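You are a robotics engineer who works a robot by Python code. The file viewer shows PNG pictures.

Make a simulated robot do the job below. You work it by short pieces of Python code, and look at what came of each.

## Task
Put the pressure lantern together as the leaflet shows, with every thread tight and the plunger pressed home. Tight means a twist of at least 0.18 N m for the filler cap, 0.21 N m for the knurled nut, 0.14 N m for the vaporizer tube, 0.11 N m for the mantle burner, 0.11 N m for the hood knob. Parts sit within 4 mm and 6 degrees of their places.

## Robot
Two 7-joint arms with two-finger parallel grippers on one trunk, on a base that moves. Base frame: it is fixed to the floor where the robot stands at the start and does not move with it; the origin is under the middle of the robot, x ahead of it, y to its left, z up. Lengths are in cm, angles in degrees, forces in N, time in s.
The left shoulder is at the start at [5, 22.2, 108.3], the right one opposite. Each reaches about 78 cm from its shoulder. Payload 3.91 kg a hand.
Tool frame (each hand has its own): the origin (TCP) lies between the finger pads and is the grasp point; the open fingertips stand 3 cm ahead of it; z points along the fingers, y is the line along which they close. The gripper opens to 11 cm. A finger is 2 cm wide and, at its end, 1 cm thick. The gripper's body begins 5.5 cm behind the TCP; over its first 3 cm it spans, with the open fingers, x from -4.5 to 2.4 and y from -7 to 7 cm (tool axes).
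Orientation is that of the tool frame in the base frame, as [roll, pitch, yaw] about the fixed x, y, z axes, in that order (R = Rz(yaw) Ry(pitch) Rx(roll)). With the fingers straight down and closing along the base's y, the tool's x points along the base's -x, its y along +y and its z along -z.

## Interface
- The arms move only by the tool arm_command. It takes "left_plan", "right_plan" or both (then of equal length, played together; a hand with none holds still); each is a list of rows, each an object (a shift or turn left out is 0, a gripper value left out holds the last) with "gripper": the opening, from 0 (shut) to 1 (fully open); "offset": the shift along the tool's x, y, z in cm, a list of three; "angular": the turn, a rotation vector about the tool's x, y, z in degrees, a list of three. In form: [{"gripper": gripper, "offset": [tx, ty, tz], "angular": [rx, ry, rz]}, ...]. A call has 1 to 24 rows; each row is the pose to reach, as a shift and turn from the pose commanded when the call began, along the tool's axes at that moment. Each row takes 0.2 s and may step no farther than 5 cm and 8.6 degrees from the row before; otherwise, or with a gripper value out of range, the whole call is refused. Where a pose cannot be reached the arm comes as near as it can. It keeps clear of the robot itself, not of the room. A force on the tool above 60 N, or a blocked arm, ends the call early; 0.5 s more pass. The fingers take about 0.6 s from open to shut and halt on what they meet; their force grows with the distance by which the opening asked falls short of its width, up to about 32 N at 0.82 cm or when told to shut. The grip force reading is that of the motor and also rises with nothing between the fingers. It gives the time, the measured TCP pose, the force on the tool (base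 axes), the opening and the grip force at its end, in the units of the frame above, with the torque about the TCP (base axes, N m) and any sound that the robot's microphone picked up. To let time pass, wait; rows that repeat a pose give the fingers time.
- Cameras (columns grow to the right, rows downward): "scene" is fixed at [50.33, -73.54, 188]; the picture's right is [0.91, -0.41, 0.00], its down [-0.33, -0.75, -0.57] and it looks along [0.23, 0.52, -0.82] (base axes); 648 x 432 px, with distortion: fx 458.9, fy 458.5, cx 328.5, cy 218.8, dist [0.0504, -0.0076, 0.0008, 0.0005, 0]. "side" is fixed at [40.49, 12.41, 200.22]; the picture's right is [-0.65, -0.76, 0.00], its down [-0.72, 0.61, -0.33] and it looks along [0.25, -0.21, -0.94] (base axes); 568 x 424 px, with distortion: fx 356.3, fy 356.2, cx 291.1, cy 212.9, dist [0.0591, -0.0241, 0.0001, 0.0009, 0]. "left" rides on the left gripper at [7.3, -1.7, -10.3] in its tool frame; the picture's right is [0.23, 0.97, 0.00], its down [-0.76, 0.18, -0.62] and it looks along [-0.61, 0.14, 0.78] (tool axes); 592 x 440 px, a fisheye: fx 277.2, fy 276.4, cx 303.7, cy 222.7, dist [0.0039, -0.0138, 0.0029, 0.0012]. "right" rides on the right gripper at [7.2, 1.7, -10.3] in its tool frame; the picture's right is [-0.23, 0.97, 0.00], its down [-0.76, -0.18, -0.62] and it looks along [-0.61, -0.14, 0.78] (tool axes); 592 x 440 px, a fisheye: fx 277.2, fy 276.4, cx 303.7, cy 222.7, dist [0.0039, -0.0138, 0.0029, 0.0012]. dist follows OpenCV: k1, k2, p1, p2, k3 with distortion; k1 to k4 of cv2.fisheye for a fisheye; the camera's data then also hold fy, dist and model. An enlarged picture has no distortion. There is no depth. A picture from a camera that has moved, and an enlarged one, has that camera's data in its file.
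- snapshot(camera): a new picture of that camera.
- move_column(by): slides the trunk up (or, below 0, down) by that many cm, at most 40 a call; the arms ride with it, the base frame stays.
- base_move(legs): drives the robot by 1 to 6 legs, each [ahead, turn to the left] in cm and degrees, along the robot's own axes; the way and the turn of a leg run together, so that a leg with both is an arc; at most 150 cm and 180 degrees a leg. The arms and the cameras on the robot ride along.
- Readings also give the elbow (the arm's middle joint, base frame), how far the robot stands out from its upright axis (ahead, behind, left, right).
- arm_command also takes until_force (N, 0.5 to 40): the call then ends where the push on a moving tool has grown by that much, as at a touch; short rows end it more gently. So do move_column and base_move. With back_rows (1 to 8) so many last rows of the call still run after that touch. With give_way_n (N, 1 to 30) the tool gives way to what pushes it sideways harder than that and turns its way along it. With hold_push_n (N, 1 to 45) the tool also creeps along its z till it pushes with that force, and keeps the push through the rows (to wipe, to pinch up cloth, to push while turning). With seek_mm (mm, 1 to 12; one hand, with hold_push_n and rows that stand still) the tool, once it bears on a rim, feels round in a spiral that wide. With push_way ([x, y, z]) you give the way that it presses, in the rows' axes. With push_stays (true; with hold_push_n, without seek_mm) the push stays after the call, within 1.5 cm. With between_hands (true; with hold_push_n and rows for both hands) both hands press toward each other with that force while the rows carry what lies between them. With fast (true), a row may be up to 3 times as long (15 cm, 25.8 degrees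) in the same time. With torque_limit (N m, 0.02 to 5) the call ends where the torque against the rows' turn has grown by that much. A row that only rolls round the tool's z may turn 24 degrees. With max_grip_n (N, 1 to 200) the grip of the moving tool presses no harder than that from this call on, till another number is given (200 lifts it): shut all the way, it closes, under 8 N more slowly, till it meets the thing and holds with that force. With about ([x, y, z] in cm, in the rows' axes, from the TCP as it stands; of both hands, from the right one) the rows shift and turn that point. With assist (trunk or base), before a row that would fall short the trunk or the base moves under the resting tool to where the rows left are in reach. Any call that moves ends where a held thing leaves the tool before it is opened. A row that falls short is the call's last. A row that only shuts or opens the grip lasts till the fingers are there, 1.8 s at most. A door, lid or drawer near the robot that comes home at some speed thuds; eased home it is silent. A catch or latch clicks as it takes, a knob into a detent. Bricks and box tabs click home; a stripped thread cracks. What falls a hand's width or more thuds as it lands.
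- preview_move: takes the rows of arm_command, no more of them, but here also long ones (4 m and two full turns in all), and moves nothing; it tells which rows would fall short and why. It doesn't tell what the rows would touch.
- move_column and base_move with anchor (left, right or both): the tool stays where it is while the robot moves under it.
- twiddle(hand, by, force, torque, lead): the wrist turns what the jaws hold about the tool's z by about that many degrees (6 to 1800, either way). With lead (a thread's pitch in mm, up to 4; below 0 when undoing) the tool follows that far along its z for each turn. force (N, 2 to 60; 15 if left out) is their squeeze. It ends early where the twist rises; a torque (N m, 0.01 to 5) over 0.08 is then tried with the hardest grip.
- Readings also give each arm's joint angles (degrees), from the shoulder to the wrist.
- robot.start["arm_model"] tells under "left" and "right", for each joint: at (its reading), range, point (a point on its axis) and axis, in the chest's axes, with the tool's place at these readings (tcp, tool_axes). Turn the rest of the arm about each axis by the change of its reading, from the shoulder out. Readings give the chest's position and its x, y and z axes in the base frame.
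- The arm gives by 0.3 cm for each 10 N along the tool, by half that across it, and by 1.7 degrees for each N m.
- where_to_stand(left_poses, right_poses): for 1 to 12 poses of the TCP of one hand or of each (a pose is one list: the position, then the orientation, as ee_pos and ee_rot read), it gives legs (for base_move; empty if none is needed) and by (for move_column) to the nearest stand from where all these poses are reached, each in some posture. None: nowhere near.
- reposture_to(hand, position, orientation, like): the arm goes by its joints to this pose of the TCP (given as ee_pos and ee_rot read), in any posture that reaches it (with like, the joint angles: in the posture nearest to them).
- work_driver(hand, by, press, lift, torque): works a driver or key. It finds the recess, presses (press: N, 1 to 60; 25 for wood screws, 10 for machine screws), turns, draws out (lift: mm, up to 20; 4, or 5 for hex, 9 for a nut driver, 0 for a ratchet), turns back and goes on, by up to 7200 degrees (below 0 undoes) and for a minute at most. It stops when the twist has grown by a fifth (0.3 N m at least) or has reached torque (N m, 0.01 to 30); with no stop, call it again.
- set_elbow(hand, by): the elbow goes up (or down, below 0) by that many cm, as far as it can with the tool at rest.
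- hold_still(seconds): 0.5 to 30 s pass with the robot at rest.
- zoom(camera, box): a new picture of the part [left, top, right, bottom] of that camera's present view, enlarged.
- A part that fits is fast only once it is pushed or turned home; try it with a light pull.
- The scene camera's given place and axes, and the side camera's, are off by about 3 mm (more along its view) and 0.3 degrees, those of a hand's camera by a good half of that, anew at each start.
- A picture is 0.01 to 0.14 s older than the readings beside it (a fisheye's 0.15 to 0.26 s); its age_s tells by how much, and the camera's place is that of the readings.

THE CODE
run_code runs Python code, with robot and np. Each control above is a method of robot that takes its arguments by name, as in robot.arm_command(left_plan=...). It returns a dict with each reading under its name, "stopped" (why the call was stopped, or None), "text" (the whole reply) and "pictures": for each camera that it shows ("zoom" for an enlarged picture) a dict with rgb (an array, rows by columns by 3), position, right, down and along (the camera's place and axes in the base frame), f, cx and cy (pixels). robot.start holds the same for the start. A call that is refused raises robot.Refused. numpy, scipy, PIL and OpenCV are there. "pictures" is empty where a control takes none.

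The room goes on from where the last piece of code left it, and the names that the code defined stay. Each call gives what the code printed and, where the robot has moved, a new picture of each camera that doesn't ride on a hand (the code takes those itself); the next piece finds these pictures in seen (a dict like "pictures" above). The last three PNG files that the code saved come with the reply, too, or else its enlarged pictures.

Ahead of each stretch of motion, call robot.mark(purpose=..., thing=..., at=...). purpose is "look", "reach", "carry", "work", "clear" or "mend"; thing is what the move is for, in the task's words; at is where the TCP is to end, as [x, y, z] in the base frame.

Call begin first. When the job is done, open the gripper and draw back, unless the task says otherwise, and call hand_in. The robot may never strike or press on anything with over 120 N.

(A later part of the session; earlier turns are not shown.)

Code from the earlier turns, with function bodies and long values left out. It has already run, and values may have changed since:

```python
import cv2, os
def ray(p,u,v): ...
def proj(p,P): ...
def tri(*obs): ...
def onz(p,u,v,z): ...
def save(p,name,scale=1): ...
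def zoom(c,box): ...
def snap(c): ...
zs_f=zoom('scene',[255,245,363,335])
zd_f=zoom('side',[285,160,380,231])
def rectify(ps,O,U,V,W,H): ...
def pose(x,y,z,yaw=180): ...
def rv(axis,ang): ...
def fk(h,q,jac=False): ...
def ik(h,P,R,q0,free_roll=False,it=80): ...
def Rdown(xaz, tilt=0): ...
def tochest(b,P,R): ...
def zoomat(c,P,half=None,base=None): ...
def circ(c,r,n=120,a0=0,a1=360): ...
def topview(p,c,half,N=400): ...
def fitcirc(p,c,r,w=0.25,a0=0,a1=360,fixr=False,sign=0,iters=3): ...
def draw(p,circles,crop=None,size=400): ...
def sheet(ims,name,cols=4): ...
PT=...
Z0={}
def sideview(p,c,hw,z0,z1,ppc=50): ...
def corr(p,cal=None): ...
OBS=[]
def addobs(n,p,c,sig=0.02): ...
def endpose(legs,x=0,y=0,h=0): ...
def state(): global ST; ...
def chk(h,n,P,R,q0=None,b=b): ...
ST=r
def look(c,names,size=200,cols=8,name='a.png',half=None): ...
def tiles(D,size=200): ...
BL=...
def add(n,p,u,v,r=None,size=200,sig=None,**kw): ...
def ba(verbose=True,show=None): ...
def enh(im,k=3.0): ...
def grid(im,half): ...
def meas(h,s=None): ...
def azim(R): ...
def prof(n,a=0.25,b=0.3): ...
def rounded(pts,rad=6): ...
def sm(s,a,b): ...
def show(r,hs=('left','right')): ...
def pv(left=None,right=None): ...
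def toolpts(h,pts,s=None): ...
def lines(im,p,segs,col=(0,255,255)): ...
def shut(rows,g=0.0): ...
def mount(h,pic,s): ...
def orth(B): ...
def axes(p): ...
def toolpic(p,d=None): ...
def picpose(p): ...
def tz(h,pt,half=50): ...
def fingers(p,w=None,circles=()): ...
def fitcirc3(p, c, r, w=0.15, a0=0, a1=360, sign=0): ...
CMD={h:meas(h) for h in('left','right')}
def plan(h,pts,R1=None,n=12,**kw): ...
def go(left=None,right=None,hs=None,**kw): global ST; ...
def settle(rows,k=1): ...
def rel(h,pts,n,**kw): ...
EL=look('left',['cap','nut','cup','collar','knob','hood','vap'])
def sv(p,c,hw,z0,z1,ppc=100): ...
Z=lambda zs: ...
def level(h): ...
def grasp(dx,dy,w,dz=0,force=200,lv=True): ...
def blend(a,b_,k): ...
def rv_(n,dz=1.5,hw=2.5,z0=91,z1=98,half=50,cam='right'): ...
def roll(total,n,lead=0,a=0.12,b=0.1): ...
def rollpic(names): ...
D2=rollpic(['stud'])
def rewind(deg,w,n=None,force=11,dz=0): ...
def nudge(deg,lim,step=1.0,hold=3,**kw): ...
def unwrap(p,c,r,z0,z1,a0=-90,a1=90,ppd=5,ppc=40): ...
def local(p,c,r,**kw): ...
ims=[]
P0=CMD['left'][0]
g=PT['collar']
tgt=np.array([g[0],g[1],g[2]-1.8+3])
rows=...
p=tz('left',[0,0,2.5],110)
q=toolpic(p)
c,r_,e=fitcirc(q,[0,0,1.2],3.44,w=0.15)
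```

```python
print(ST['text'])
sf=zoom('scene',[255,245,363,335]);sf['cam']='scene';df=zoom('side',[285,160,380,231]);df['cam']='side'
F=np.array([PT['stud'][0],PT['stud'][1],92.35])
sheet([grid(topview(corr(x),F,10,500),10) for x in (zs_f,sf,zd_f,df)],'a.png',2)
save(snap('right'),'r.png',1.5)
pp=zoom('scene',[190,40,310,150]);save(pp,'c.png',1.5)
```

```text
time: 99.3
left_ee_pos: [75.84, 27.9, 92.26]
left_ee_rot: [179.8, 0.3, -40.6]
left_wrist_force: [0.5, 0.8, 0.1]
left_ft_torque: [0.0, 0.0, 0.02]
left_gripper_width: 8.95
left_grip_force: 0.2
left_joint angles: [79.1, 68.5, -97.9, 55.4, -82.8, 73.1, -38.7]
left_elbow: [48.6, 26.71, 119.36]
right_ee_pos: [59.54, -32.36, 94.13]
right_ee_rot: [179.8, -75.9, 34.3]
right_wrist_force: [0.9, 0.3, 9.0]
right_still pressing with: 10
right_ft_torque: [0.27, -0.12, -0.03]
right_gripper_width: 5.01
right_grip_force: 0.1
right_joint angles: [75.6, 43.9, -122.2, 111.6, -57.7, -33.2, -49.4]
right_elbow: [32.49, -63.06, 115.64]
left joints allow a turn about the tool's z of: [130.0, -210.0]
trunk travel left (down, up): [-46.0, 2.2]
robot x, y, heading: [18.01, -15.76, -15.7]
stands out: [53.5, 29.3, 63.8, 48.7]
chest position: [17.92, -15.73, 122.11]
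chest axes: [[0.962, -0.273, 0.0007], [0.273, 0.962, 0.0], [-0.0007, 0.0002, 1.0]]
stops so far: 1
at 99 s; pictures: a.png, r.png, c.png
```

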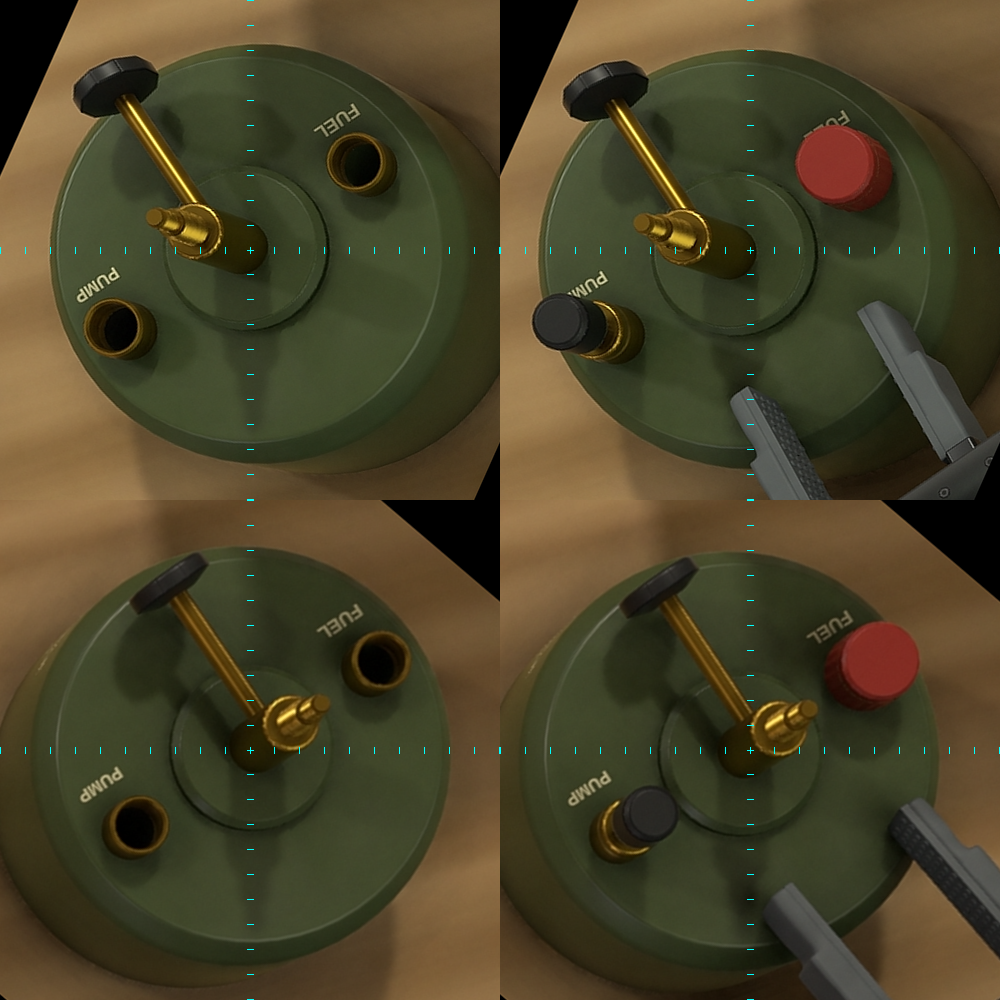

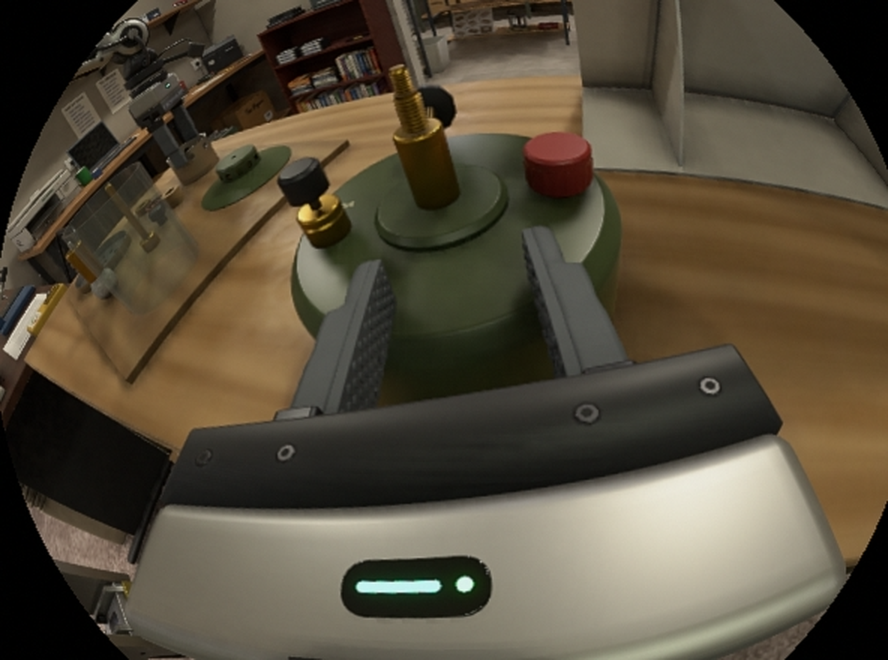

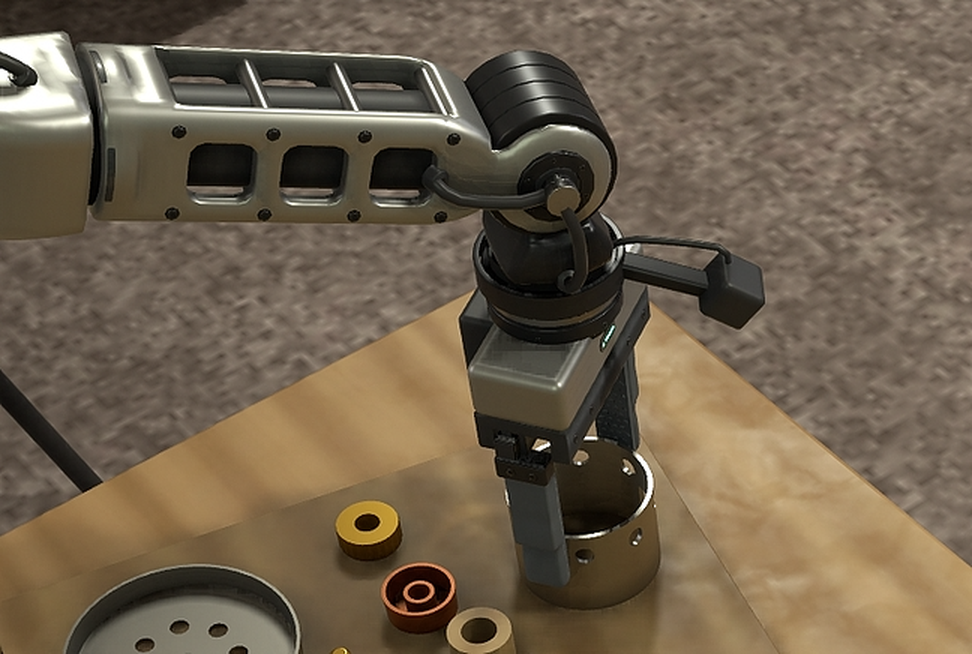

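```python
for n in('stud','pump','fuel'):
    OBS[:]=[((n+'0',)+o[1:]) if o[0]==n else o for o in OBS];PT[n+'0']=PT[n].copy();PT[n]=PT[n]+[-0.2,0.47,0]
for n in('cap',):
    OBS[:]=[((n+'0',)+o[1:]) if o[0]==n else o for o in OBS];PT[n+'0']=PT[n].copy()
PT['cap']=PT['fuel']+[0,0,0.8]
GR=look('right',['stud','cap'])
sheet(tiles({('stud',0):sf,('stud',1):df,('cap',0):sf,('cap',1):df},300)+tiles(GR,300),'a.png',3)
pb=zoomat('right',PT['stud']-[0,0,4.5],half=85)
save(sv(corr(pb),PT['stud'],8,89,101,80),'b.png')
```

```text
at 99 s; pictures: a.png, b.png
```

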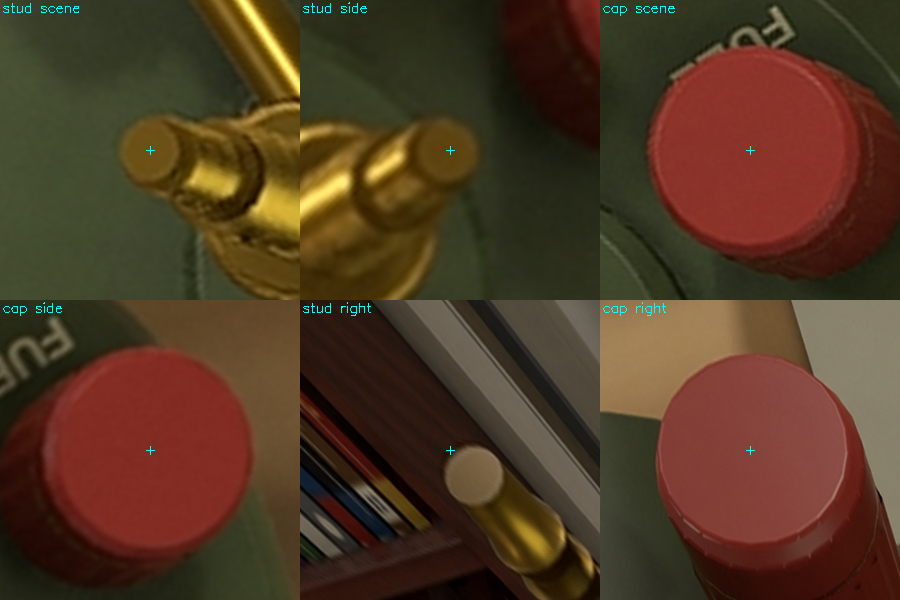

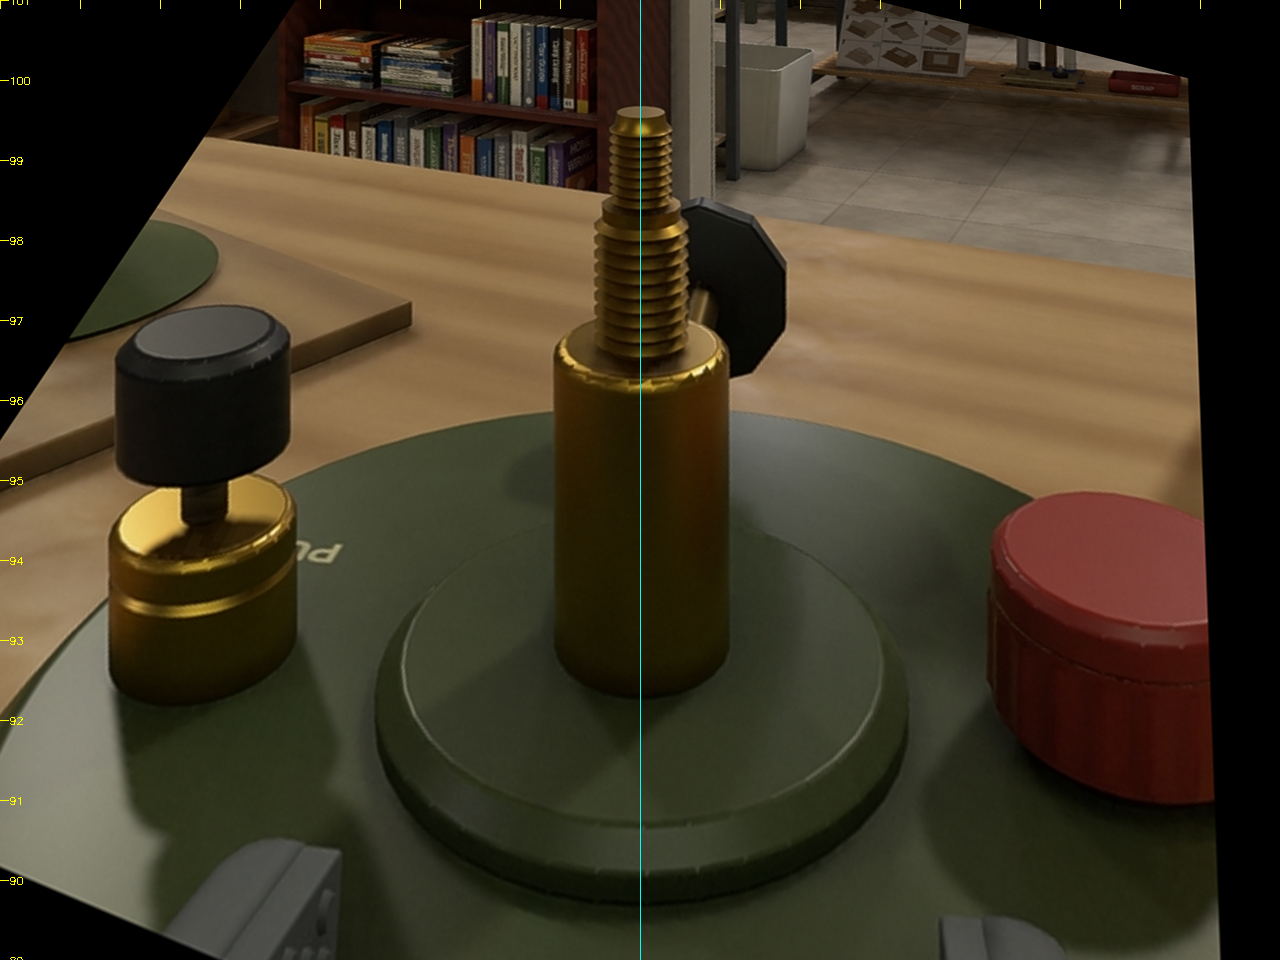

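```python
add('stud',sf,151,153,None,size=300,sig=0.02);add('stud',df,146,150,None,size=300,sig=0.02);add('stud',GR['stud'],174,175,0.29,size=300,sig=0.015)
add('cap',sf,149,147,None,size=300,sig=0.02);add('cap',df,153,147,None,size=300,sig=0.02);add('cap',GR['cap'],153,148,None,size=300,sig=0.02)
ba(verbose=False,show=['stud','cap','stud0','fuel0'])
PT['fuel']=PT['cap']-[0,0,0.8]
p_collar=p
g=PT['cap'];P0=CMD['left'][0];tgt=np.array([g[0],g[1],96.4])
robot.mark(purpose='mend',thing='filler cap',at=tgt.tolist())
rows=plan('left',[P0+[0,0,8],(72.5,-10,105),(g[0],g[1],105.5),tgt],Rdown(20),23,turn=60,rspan=(0.1,0.8),grip=4.3,gspan=(0.1,0.5),rad=5)
for P,R in plan.poses: print(P.round(1),end='')
go(settle(rows))
p=tz('left',[0,0,2.5],60);q=toolpic(p)
c,r_,e=fitcirc(q,[0,0,1.85],1.38,w=0.15);print(c,r_,e)
save(fingers(p,None,[(c,r_)]),'a.png',1.2)
save(rv_('cap',dz=0.5,hw=4),'b.png')
```

```text
stud right [-0.002  0.004  0.   ] 0.293 0.007
cap [ 69.28 -32.05  94.63] +- [0.05 0.04 0.08]
fuel0 [ 69.45 -32.5   93.77] +- [0.05 0.04 0.08]
stud [ 66.04 -27.22  99.66] +- [0.05 0.04 0.08]
stud0 [ 66.24 -27.7   99.69] +- [0.04 0.04 0.08]
left len 74.1 maxstep 4.06 cm 5.7 deg
[75.8 27.8 92.7][75.8 27.8 94.3][75.7 27.7 96.7][75.6 26.2 99.5][ 75.3  22.7 100.8][ 75.   18.7 101.3][ 74.6  14.7 101.8][ 74.3  10.7 102.4][ 73.9   6.7 102.9][ 73.6   2.7 103.4][ 73.2  -1.3 103.9][ 72.9  -5.4 104.4][ 72.5  -9.4 104.8][ 72.  -13.4 105.1][ 71.4 -17.4 105.2][ 70.8 -21.4 105.3][ 70.2 -25.4 105.3][ 69.7 -29.2 105.2][ 69.3 -31.6 103. ][ 69.3 -32.  100.3][ 69.3 -32.   98.2][ 69.3 -32.   96.8][ 69.3 -32.   96.4]t 104.3 stopped: None chest [18.02, -15.81, 122.03]
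  left [69.26, -32.06, 96.41] [180.0, -0.1, 19.8] F [-0.2, -0.6, -1.1] T [0.0, -0.01, 0.0] w 4.26 g 0.0 q [86.3, -1.4, -98.5, 50.7, -87.6, 81.1, 87.8]
  right [59.55, -32.37, 94.13] [179.8, -75.9, 34.3] F [0.6, -0.1, 9.8] T [0.28, -0.1, -0.01] w 5.01 g 0.2 q [76.1, 43.9, -122.5, 111.9, -57.3, -33.3, -49.5]
  > left joints allow a turn about the tool's z of: [260.0, -80.0]
  meas-cmd left [-0.02 -0.01  0.01] [ 0.03 -0.09 -0.2 ]
[ 0.20850745 -0.08165021  1.85      ] 1.3613480988352458 0.01146656827346363
at 104 s; pictures: scene, side, a.png, b.png
```

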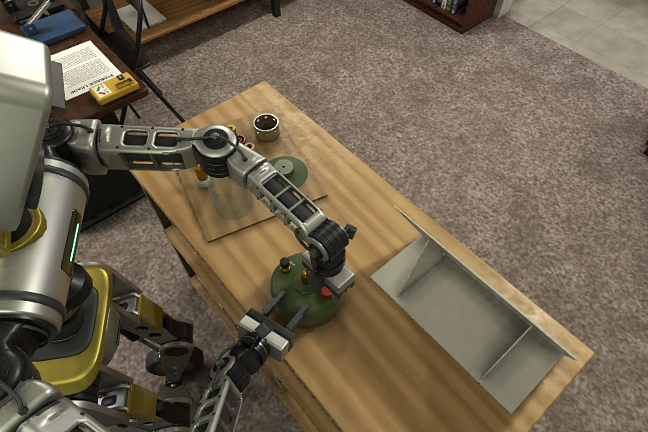

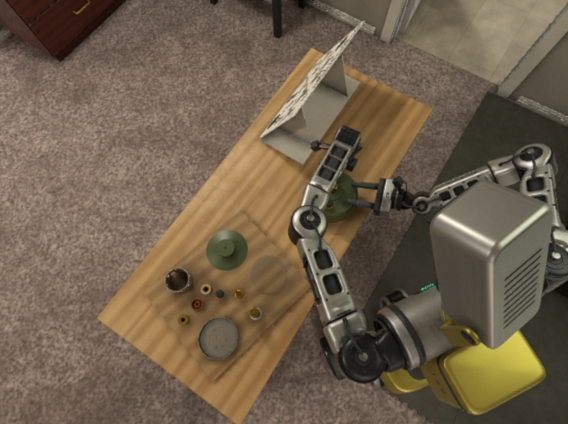

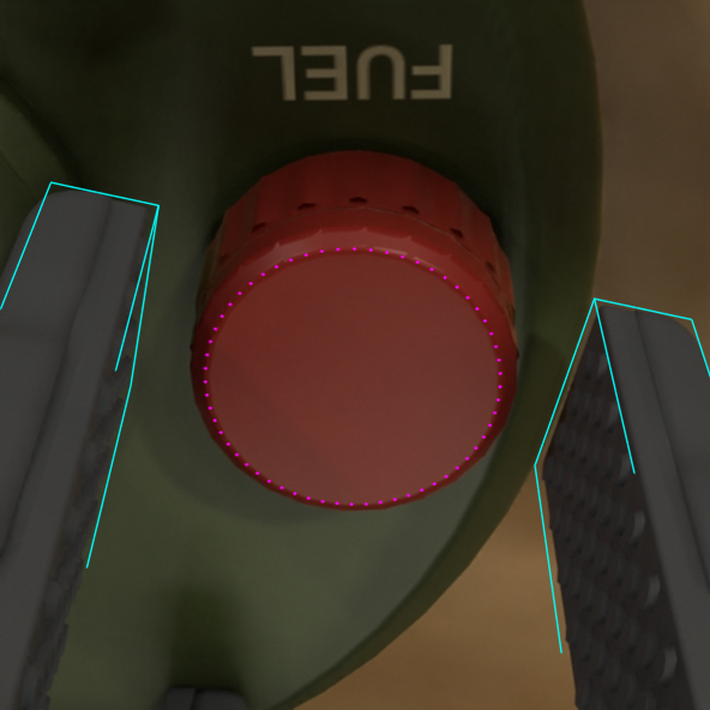

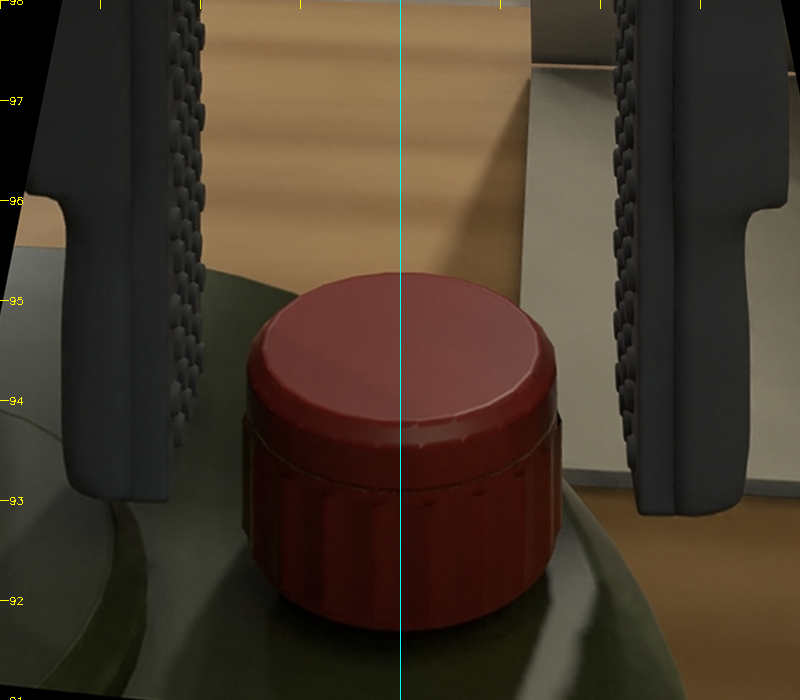

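```python
grasp(0.12,-0.06,3.7,force=16,lv=False)
go(settle(roll(44,22,lead=0.2,a=0.02,b=0.02),2),torque_limit=0.22)
save(rv_('cap',dz=0.5,hw=4),'b.png')
```

```text
t 105.6 stopped: None chest [18.04, -15.82, 122.03]
  left [69.43, -31.97, 96.36] [-179.8, 0.0, 19.8] F [1.2, -0.9, 1.0] T [0.02, 0.03, 0.01] w 3.0 g 14.8 q [86.2, -1.4, -98.5, 50.4, -87.5, 81.3, 87.5]
  > left joints allow a turn about the tool's z of: [260.0, -80.0]
  meas-cmd left [ 0.07 -0.01 -0.04] [ 0.18  0.08 -0.18]
t 110.4 stopped: None chest [18.0, -15.83, 122.03]
  left [69.43, -32.02, 96.34] [-179.9, 0.0, -24.0] F [-2.7, -0.8, -0.1] T [-0.03, 0.01, 0.05] w 3.0 g 14.9 q [86.0, -1.4, -98.1, 50.4, -88.1, 81.4, 43.8]
  right [59.36, -32.43, 94.32] [179.8, -75.9, 34.3] F [0.0, -0.2, 9.5] T [0.3, -0.11, -0.03] w 5.01 g 0.0 q [76.1, 43.9, -122.5, 111.9, -57.3, -33.3, -49.5]
  > left joints allow a turn about the tool's z of: [210.0, -130.0]
  meas-cmd left [ 0.04 -0.06 -0.02] [ 0.07 -0.04  0.04]
at 110 s; pictures: scene, side, b.png
```

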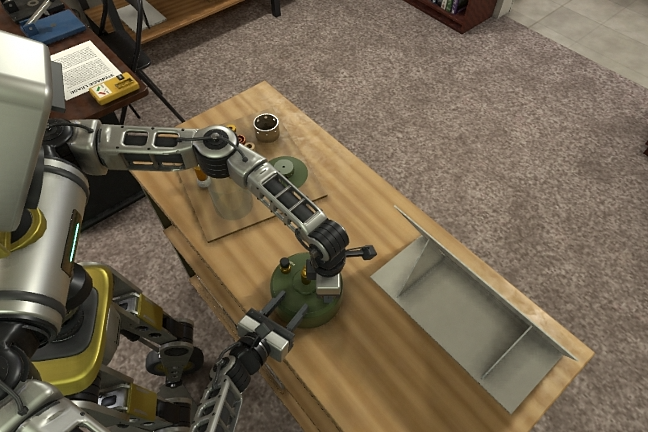

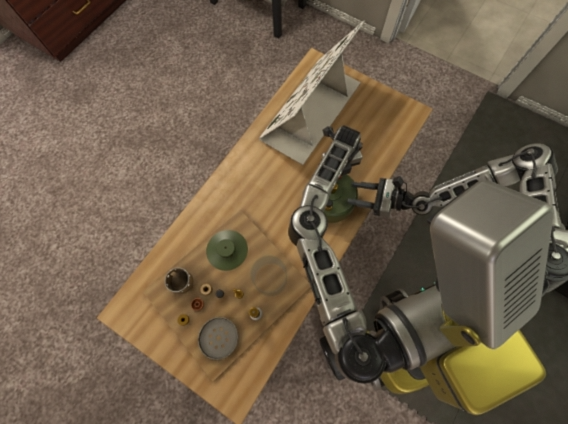

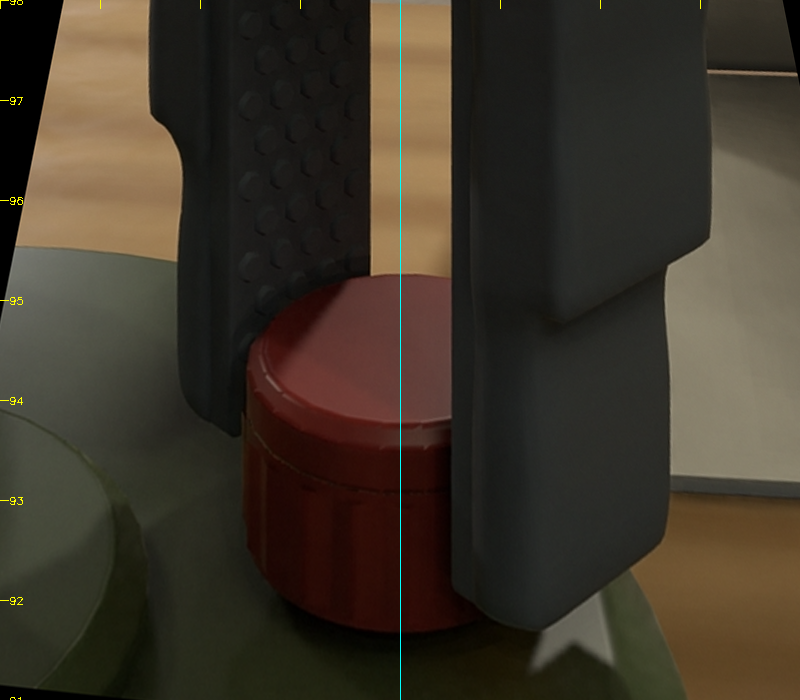

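```python
go(settle(roll(100,22,lead=0.2,a=0.03,b=0.03),2),torque_limit=0.16,hs=['left'])
save(rv_('cap',dz=0.5,hw=4),'b.png')
```

```text
t 115.3 stopped: None chest [18.0, -15.84, 122.03]
  left [69.24, -31.95, 96.3] [-180.0, -0.1, -124.3] F [-3.0, -1.8, 0.4] T [-0.12, 0.05, 0.05] w 3.0 g 15.1 q [85.6, -1.1, -97.2, 50.8, -88.8, 81.6, -56.4]
  > left joints allow a turn about the tool's z of: [110.0, -230.0]
  meas-cmd left [-0.16  0.03  0.  ] [-0.11  0.06 -0.27]
at 115 s; pictures: scene, side, b.png
```

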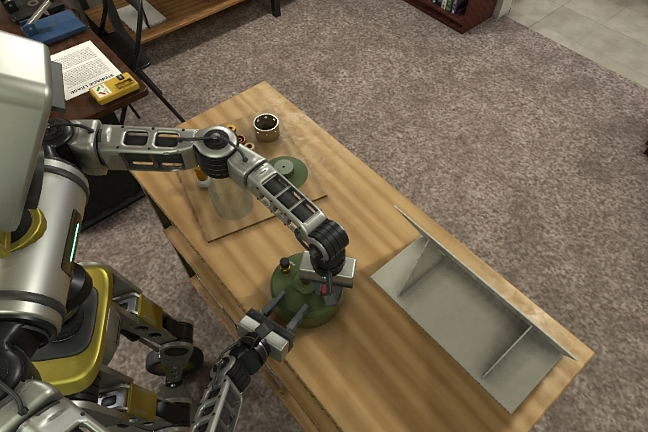

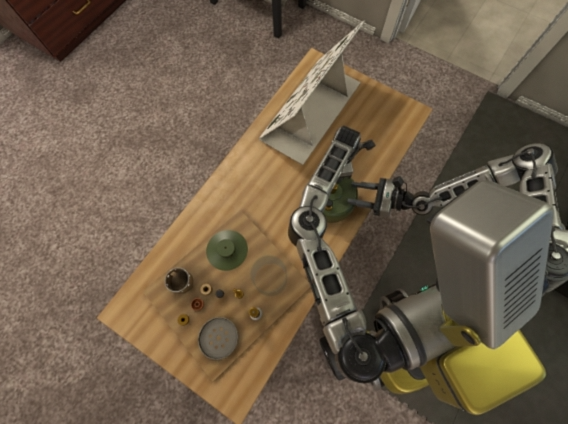

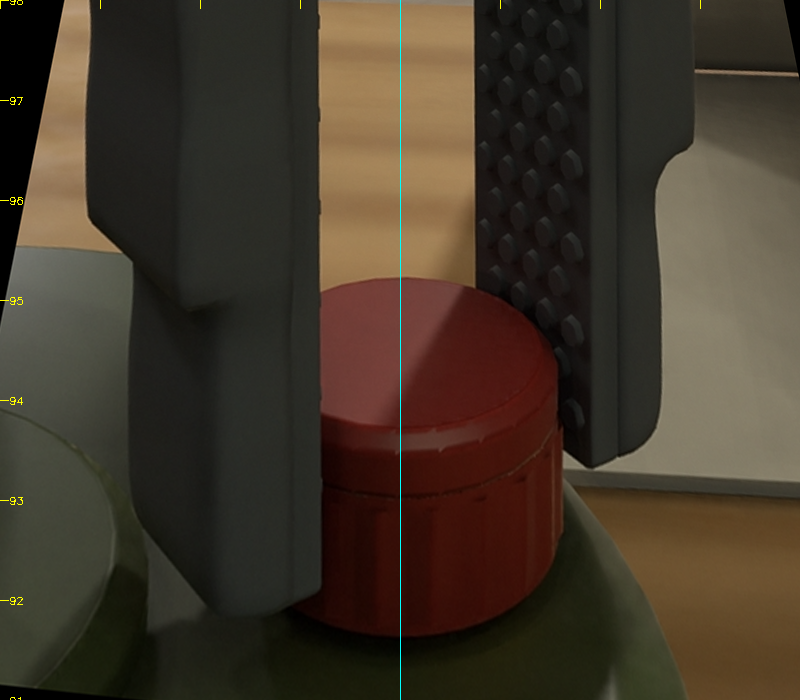

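```python
go(settle(roll(105,22,lead=0.15,a=0.03,b=0.03),2),torque_limit=0.14,hs=['left'])
save(rv_('cap',dz=0.5,hw=4),'b.png')
```

```text
t 120.2 stopped: None chest [17.98, -15.82, 122.03]
  left [69.27, -31.88, 96.32] [-179.7, -0.3, 130.8] F [-4.2, -0.2, 0.4] T [0.06, -0.01, 0.02] w 3.0 g 14.8 q [85.2, -1.4, -96.6, 50.0, -89.1, 82.3, -161.8]
  > left joints allow a turn about the tool's z of: [10.0, -330.0]
  meas-cmd left [-0.07  0.09  0.06] [ 0.01  0.42 -0.14]
at 120 s; pictures: scene, side, b.png
```

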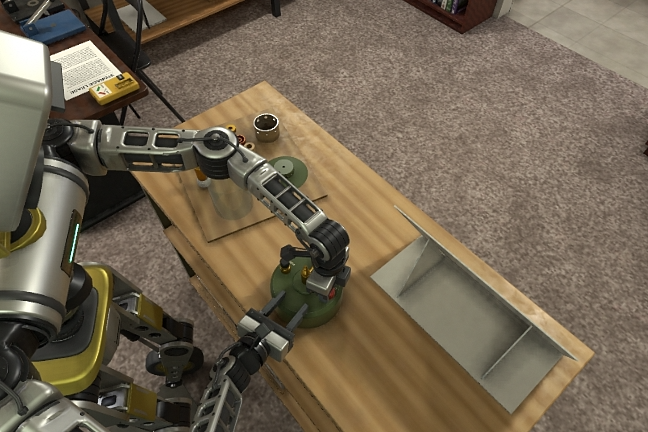

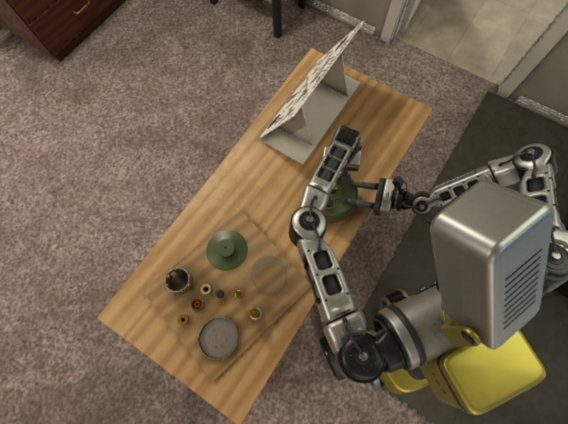

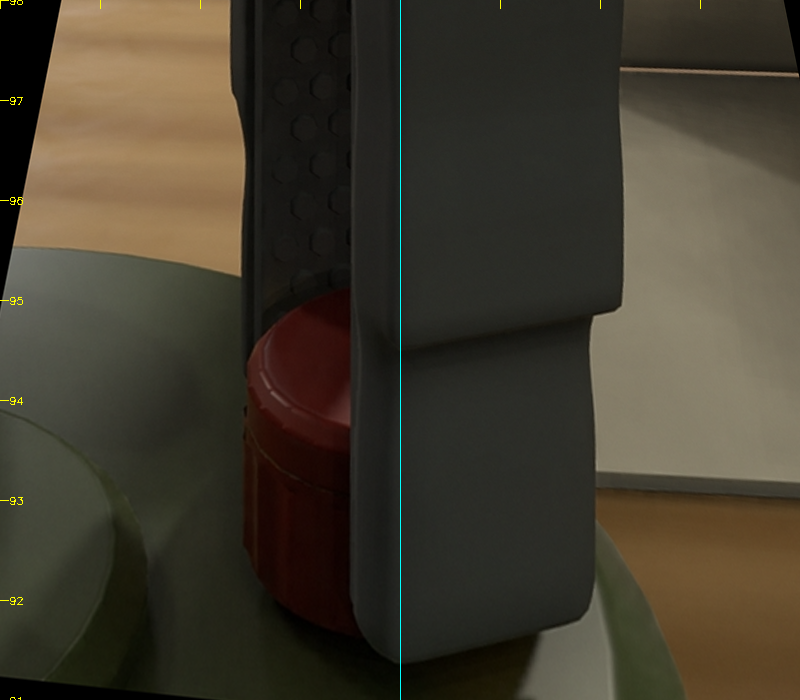

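```python
def tw(by,torque,lead,force=15):
    global ST
    ST=robot.twiddle(hand='left',by=by,force=force,torque=torque,lead=lead);show(ST);CMD['left']=meas('left');return ST
tw(720,0.27,1.5)
save(rv_('cap',dz=0.5,hw=4),'b.png')
```

```text
t 153.1 stopped: the twist at the wrist rose to the torque asked for chest [18.02, -15.81, 122.03]
  left [69.39, -31.88, 96.27] [179.9, -0.2, -149.3] F [-0.1, 0.4, 0.8] T [0.01, 0.0, 0.0] w 4.69 g 0.0 q [84.7, -1.2, -95.7, 50.4, -90.3, 82.4, -81.6]
  right [59.37, -32.42, 94.32] [179.8, -75.9, 34.3] F [-0.4, 0.4, 9.0] T [0.31, -0.09, 0.0] w 5.01 g 0.0 q [76.1, 43.9, -122.5, 111.9, -57.3, -33.3, -49.5]
  > fingers rolled: 276.0
  > strokes: 4
  > stopped: the twist at the wrist rose to the torque asked for
at 153 s; pictures: scene, side, b.png
```

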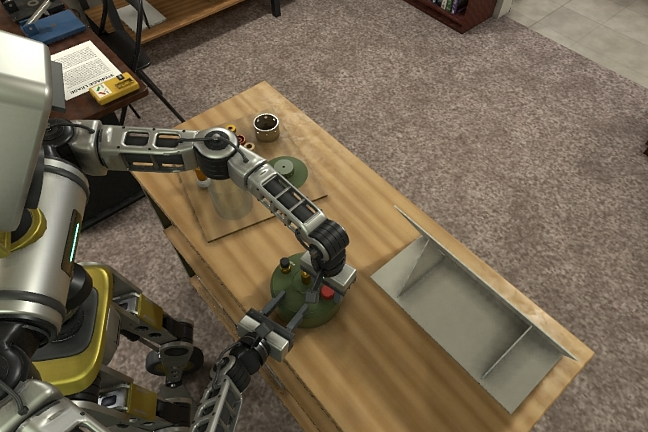

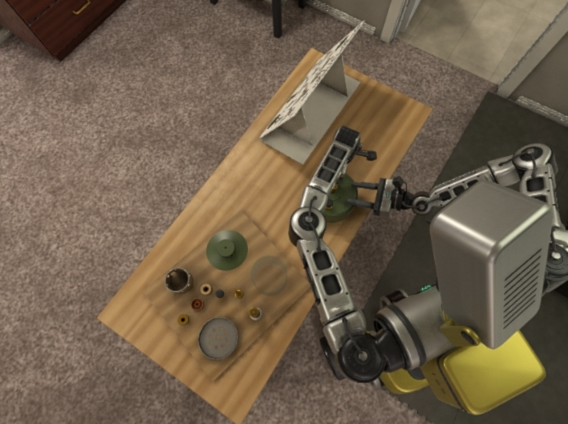

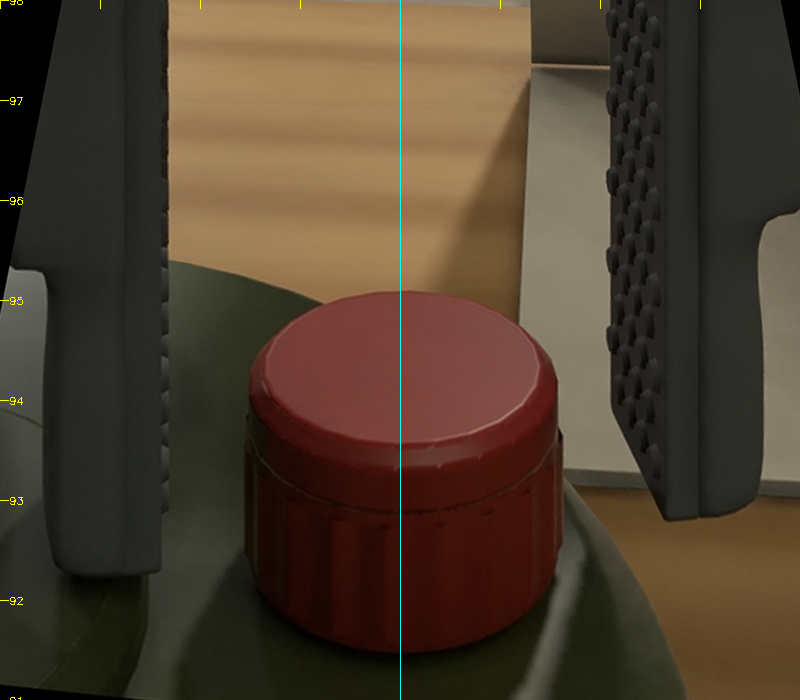

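```python
CMD['left']=(meas('left')[0],Rdown(azim(meas('left')[1])));P0=CMD['left'][0]
g=PT['collar'];tgt=np.array([g[0],g[1],g[2]-1.8+3])
robot.mark(purpose='reach',thing='collar',at=tgt.tolist())
rows=plan('left',[P0+[0,0,10],(72.5,-5,104.5),(g[0],g[1],101),tgt],Rdown(-40.5),23,turn=109,rspan=(0.1,0.88),grip=9.0,gspan=(0.2,0.6),rad=5)
go(settle(rows),hs=['left'],fast=True)
p=tz('left',[0,0,2.5],110);q=toolpic(p)
c,r_,e=fitcirc(q,[0.1,0,1.3],3.42,w=0.1,sign=1);print(c,r_,e)
c2,r2,e=fitcirc(q,[0.1,0,1.3],3.67,w=0.1,a0=90,a1=270);print(c2,r2,e)
save(fingers(p,None,[(c,r_),(c2,r2)]),'a.png',1.5)
```

```text
left len 75.4 maxstep 4.14 cm 9.2 deg
t 158.0 stopped: None chest [18.08, -15.78, 122.16]
  left [75.68, 27.64, 92.01] [179.7, 0.2, -40.7] F [-0.4, 0.0, -0.6] T [-0.01, 0.0, 0.01] w 8.95 g 0.0 q [75.6, 68.9, -92.9, 56.1, -85.0, 73.9, -38.2]
  > left joints allow a turn about the tool's z of: [130.0, -210.0]
  meas-cmd left [-0.01 -0.15 -0.11] [-0.1   0.35 -0.2 ]
[ 0.1176728  -0.21443234  1.3       ] 3.3583950754118934 0.0070273471661338556
[0.2854899  0.14185987 1.3       ] 3.7435617911691383 0.017155964362672974
at 158 s; pictures: scene, side, a.png
```

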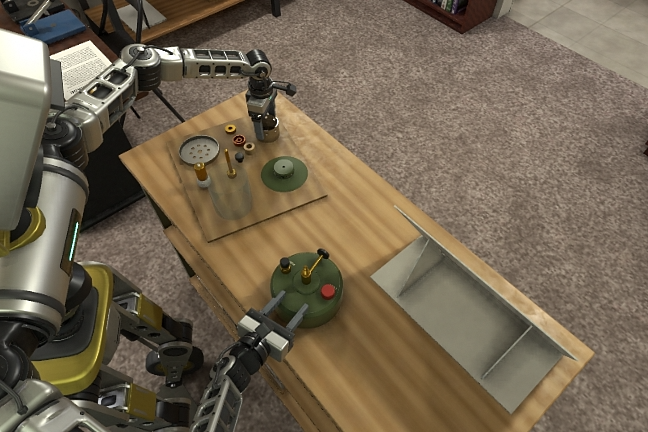

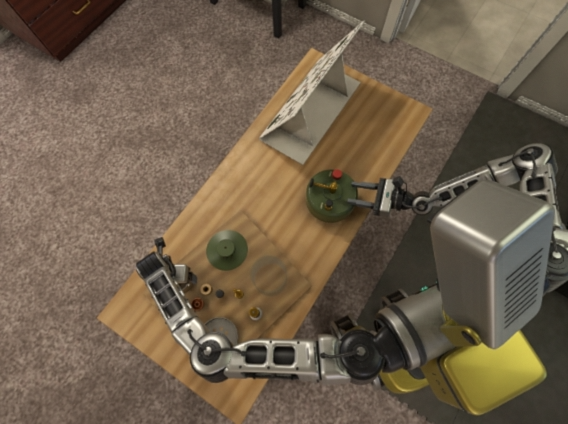

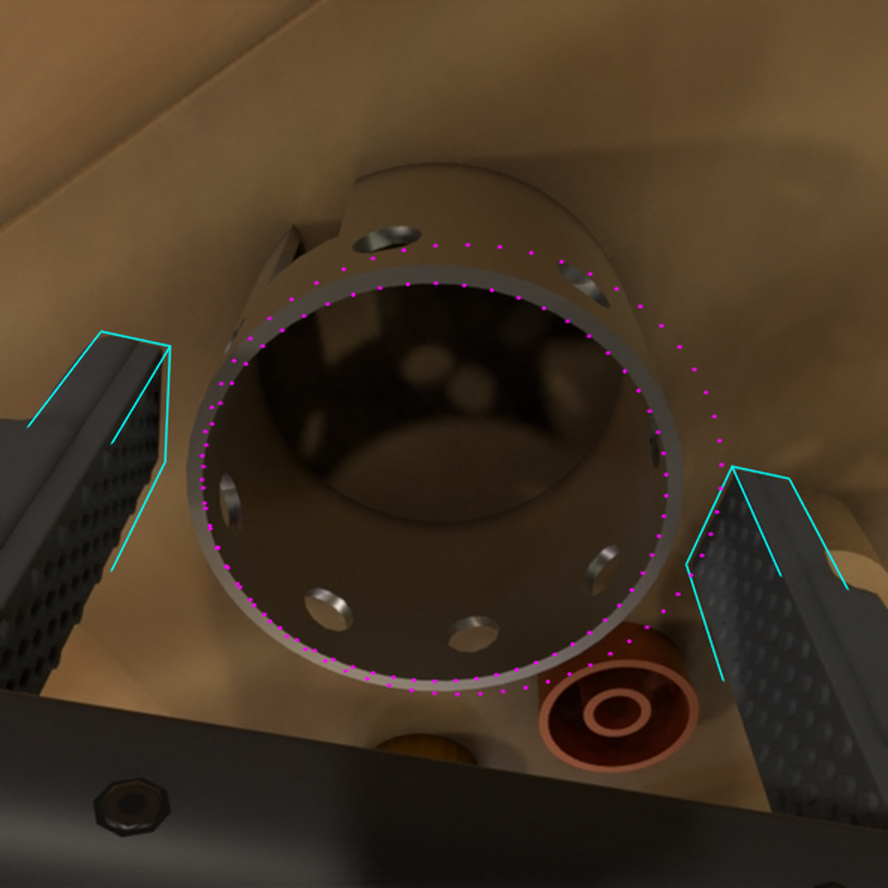

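```python
grasp(0.13,-0.21,8.2,force=22,lv=False)
p=tz('left',[0,0,2.5],110);q=toolpic(p)
c,r_,e=fitcirc(q,[0,0,1.2],3.36,w=0.1,sign=1);print(c,r_,e)
def unwrap_t(q,c,r,z0,z1,a0,a1,ppd=5,ppc=40):
    a=np.radians(np.arange(a0*ppd,a1*ppd)/ppd);z=z0+np.arange(0,(z1-z0)*ppc)/ppc
    A,Zz=np.meshgrid(a,z);P=np.stack([c[0]+r*np.cos(A),c[1]+r*np.sin(A),Zz],-1).reshape(-1,3)
    uv=proj(q,P).reshape(len(z),len(a),2).astype(np.float32);im=cv2.remap(q['rgb'],uv[...,0],uv[...,1],cv2.INTER_CUBIC)
    im=np.clip(im*1.6,0,255).astype(np.uint8)
    for k in range(int(np.ceil(a0/10))*10,a1+1,10):
        x=int((k-a0)*ppd);cv2.line(im,(x,0),(x,8),(0,255,255),1);cv2.putText(im,str(k),(x-8,20),0,0.35,(0,255,255),1)
    return im
sheet([unwrap_t(q,c,3.62,0.5,7,-90,90),unwrap_t(q,c,3.36,0.5,7,90,270)],'a.png',1)
```

```text
t 159.8 stopped: None chest [18.03, -15.81, 121.93]
  left [75.97, 27.8, 92.07] [179.8, -0.1, -40.7] F [0.7, 1.2, -1.0] T [-0.02, 0.02, 0.0] w 7.2 g 19.6 q [79.2, 68.5, -98.2, 55.5, -82.6, 73.0, -38.7]
  > left joints allow a turn about the tool's z of: [130.0, -210.0]
  meas-cmd left [ 0.05 -0.01 -0.01] [-0.21  0.02 -0.18]
[-0.15787706  0.00434041  1.2       ] 3.4352398964945356 0.009144384227377886
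at 160 s; pictures: scene, side, a.png
```

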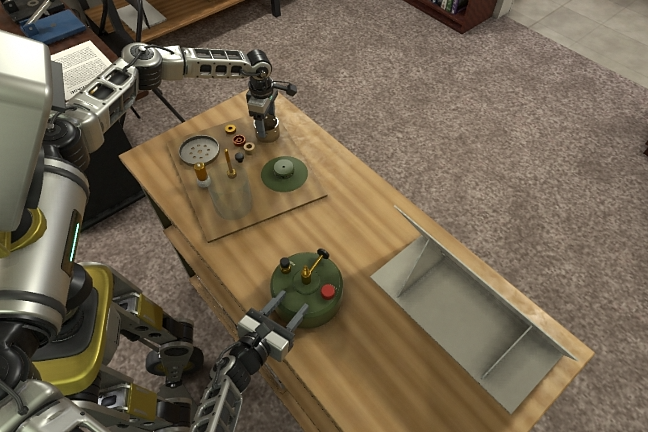

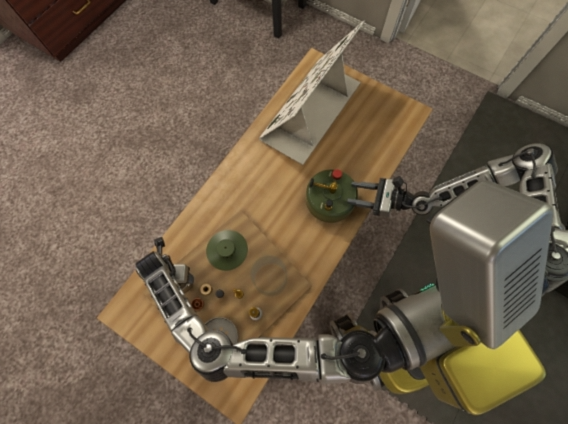

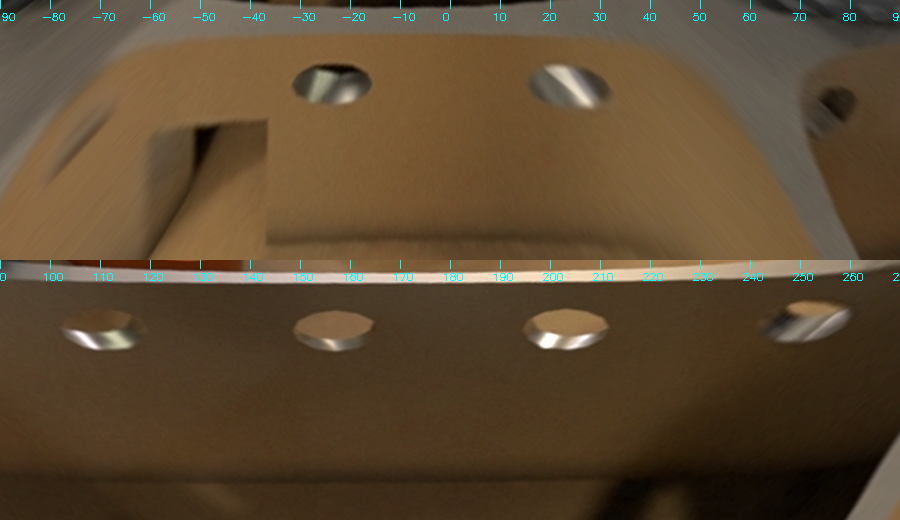

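```python
F=PT['stud'];P0=CMD['left'][0];R1=Rdown(-10.8);tgt=np.array([F[0],F[1],101.7])-R1@np.array([-0.1,0,0])
robot.mark(purpose='carry',thing='collar',at=[float(tgt[0]),float(tgt[1]),98.5])
rows=plan('left',[P0+[0,0,9],(70.5,-10,108),(tgt[0],tgt[1],108.5),tgt],R1,23,turn=30,rspan=(0.1,0.8),rad=4)
for P,R in plan.poses: print(P.round(1),end='')
go(settle(rows))
p=tz('left',[1,0,5],120);q=toolpic(p);save(p,'a.png',1.5)
pb=zoomat('right',PT['stud']-[0,0,4.5],half=85)
save(sv(corr(pb),PT['stud'],6,89,101,80),'b.png')
ps=zoomat('scene',PT['stud']-[0,0,4.5]);save(ps,'c.png',1.5)
```

```text
left len 69.6 maxstep 3.82 cm 2.8 deg
[75.9 27.8 92.6][75.9 27.8 94. ][75.9 27.8 96.4][75.9 27.4 99.3][ 75.5  24.8 101.6][ 75.   21.1 102.3][ 74.4  17.4 103. ][ 73.9  13.7 103.7][ 73.4  10.  104.3][ 72.8   6.3 105. ][ 72.3   2.5 105.7][ 71.8  -1.2 106.4][ 71.2  -4.9 107.1][ 70.7  -8.6 107.7][ 69.9 -12.3 108. ][ 69.  -16.  108.2][ 68.  -19.7 108.3][ 67.2 -23.1 108.4][ 66.4 -26.1 107.6][ 66.1 -27.2 105.3][ 66.1 -27.2 103.3][ 66.1 -27.2 102.1][ 66.1 -27.2 101.7]t 164.8 stopped: None chest [17.94, -15.76, 121.72]
  left [66.16, -27.22, 101.78] [-180.0, 0.3, -11.1] F [0.2, -0.1, -0.7] T [-0.02, 0.02, 0.01] w 7.2 g 19.4 q [91.9, 12.5, -94.9, 75.3, -86.7, 86.2, 67.5]
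  right [59.36, -32.41, 94.32] [179.8, -75.9, 34.3] F [0.2, 0.1, 9.8] T [0.26, -0.13, 0.01] w 5.01 g 0.0 q [76.5, 44.1, -122.6, 112.3, -56.8, -33.2, -49.8]
  > left joints allow a turn about the tool's z of: [240.0, -100.0]
  meas-cmd left [0.03 0.02 0.08] [ 0.06  0.29 -0.3 ]
at 165 s; pictures: scene, side, a.png, b.png, c.png
```

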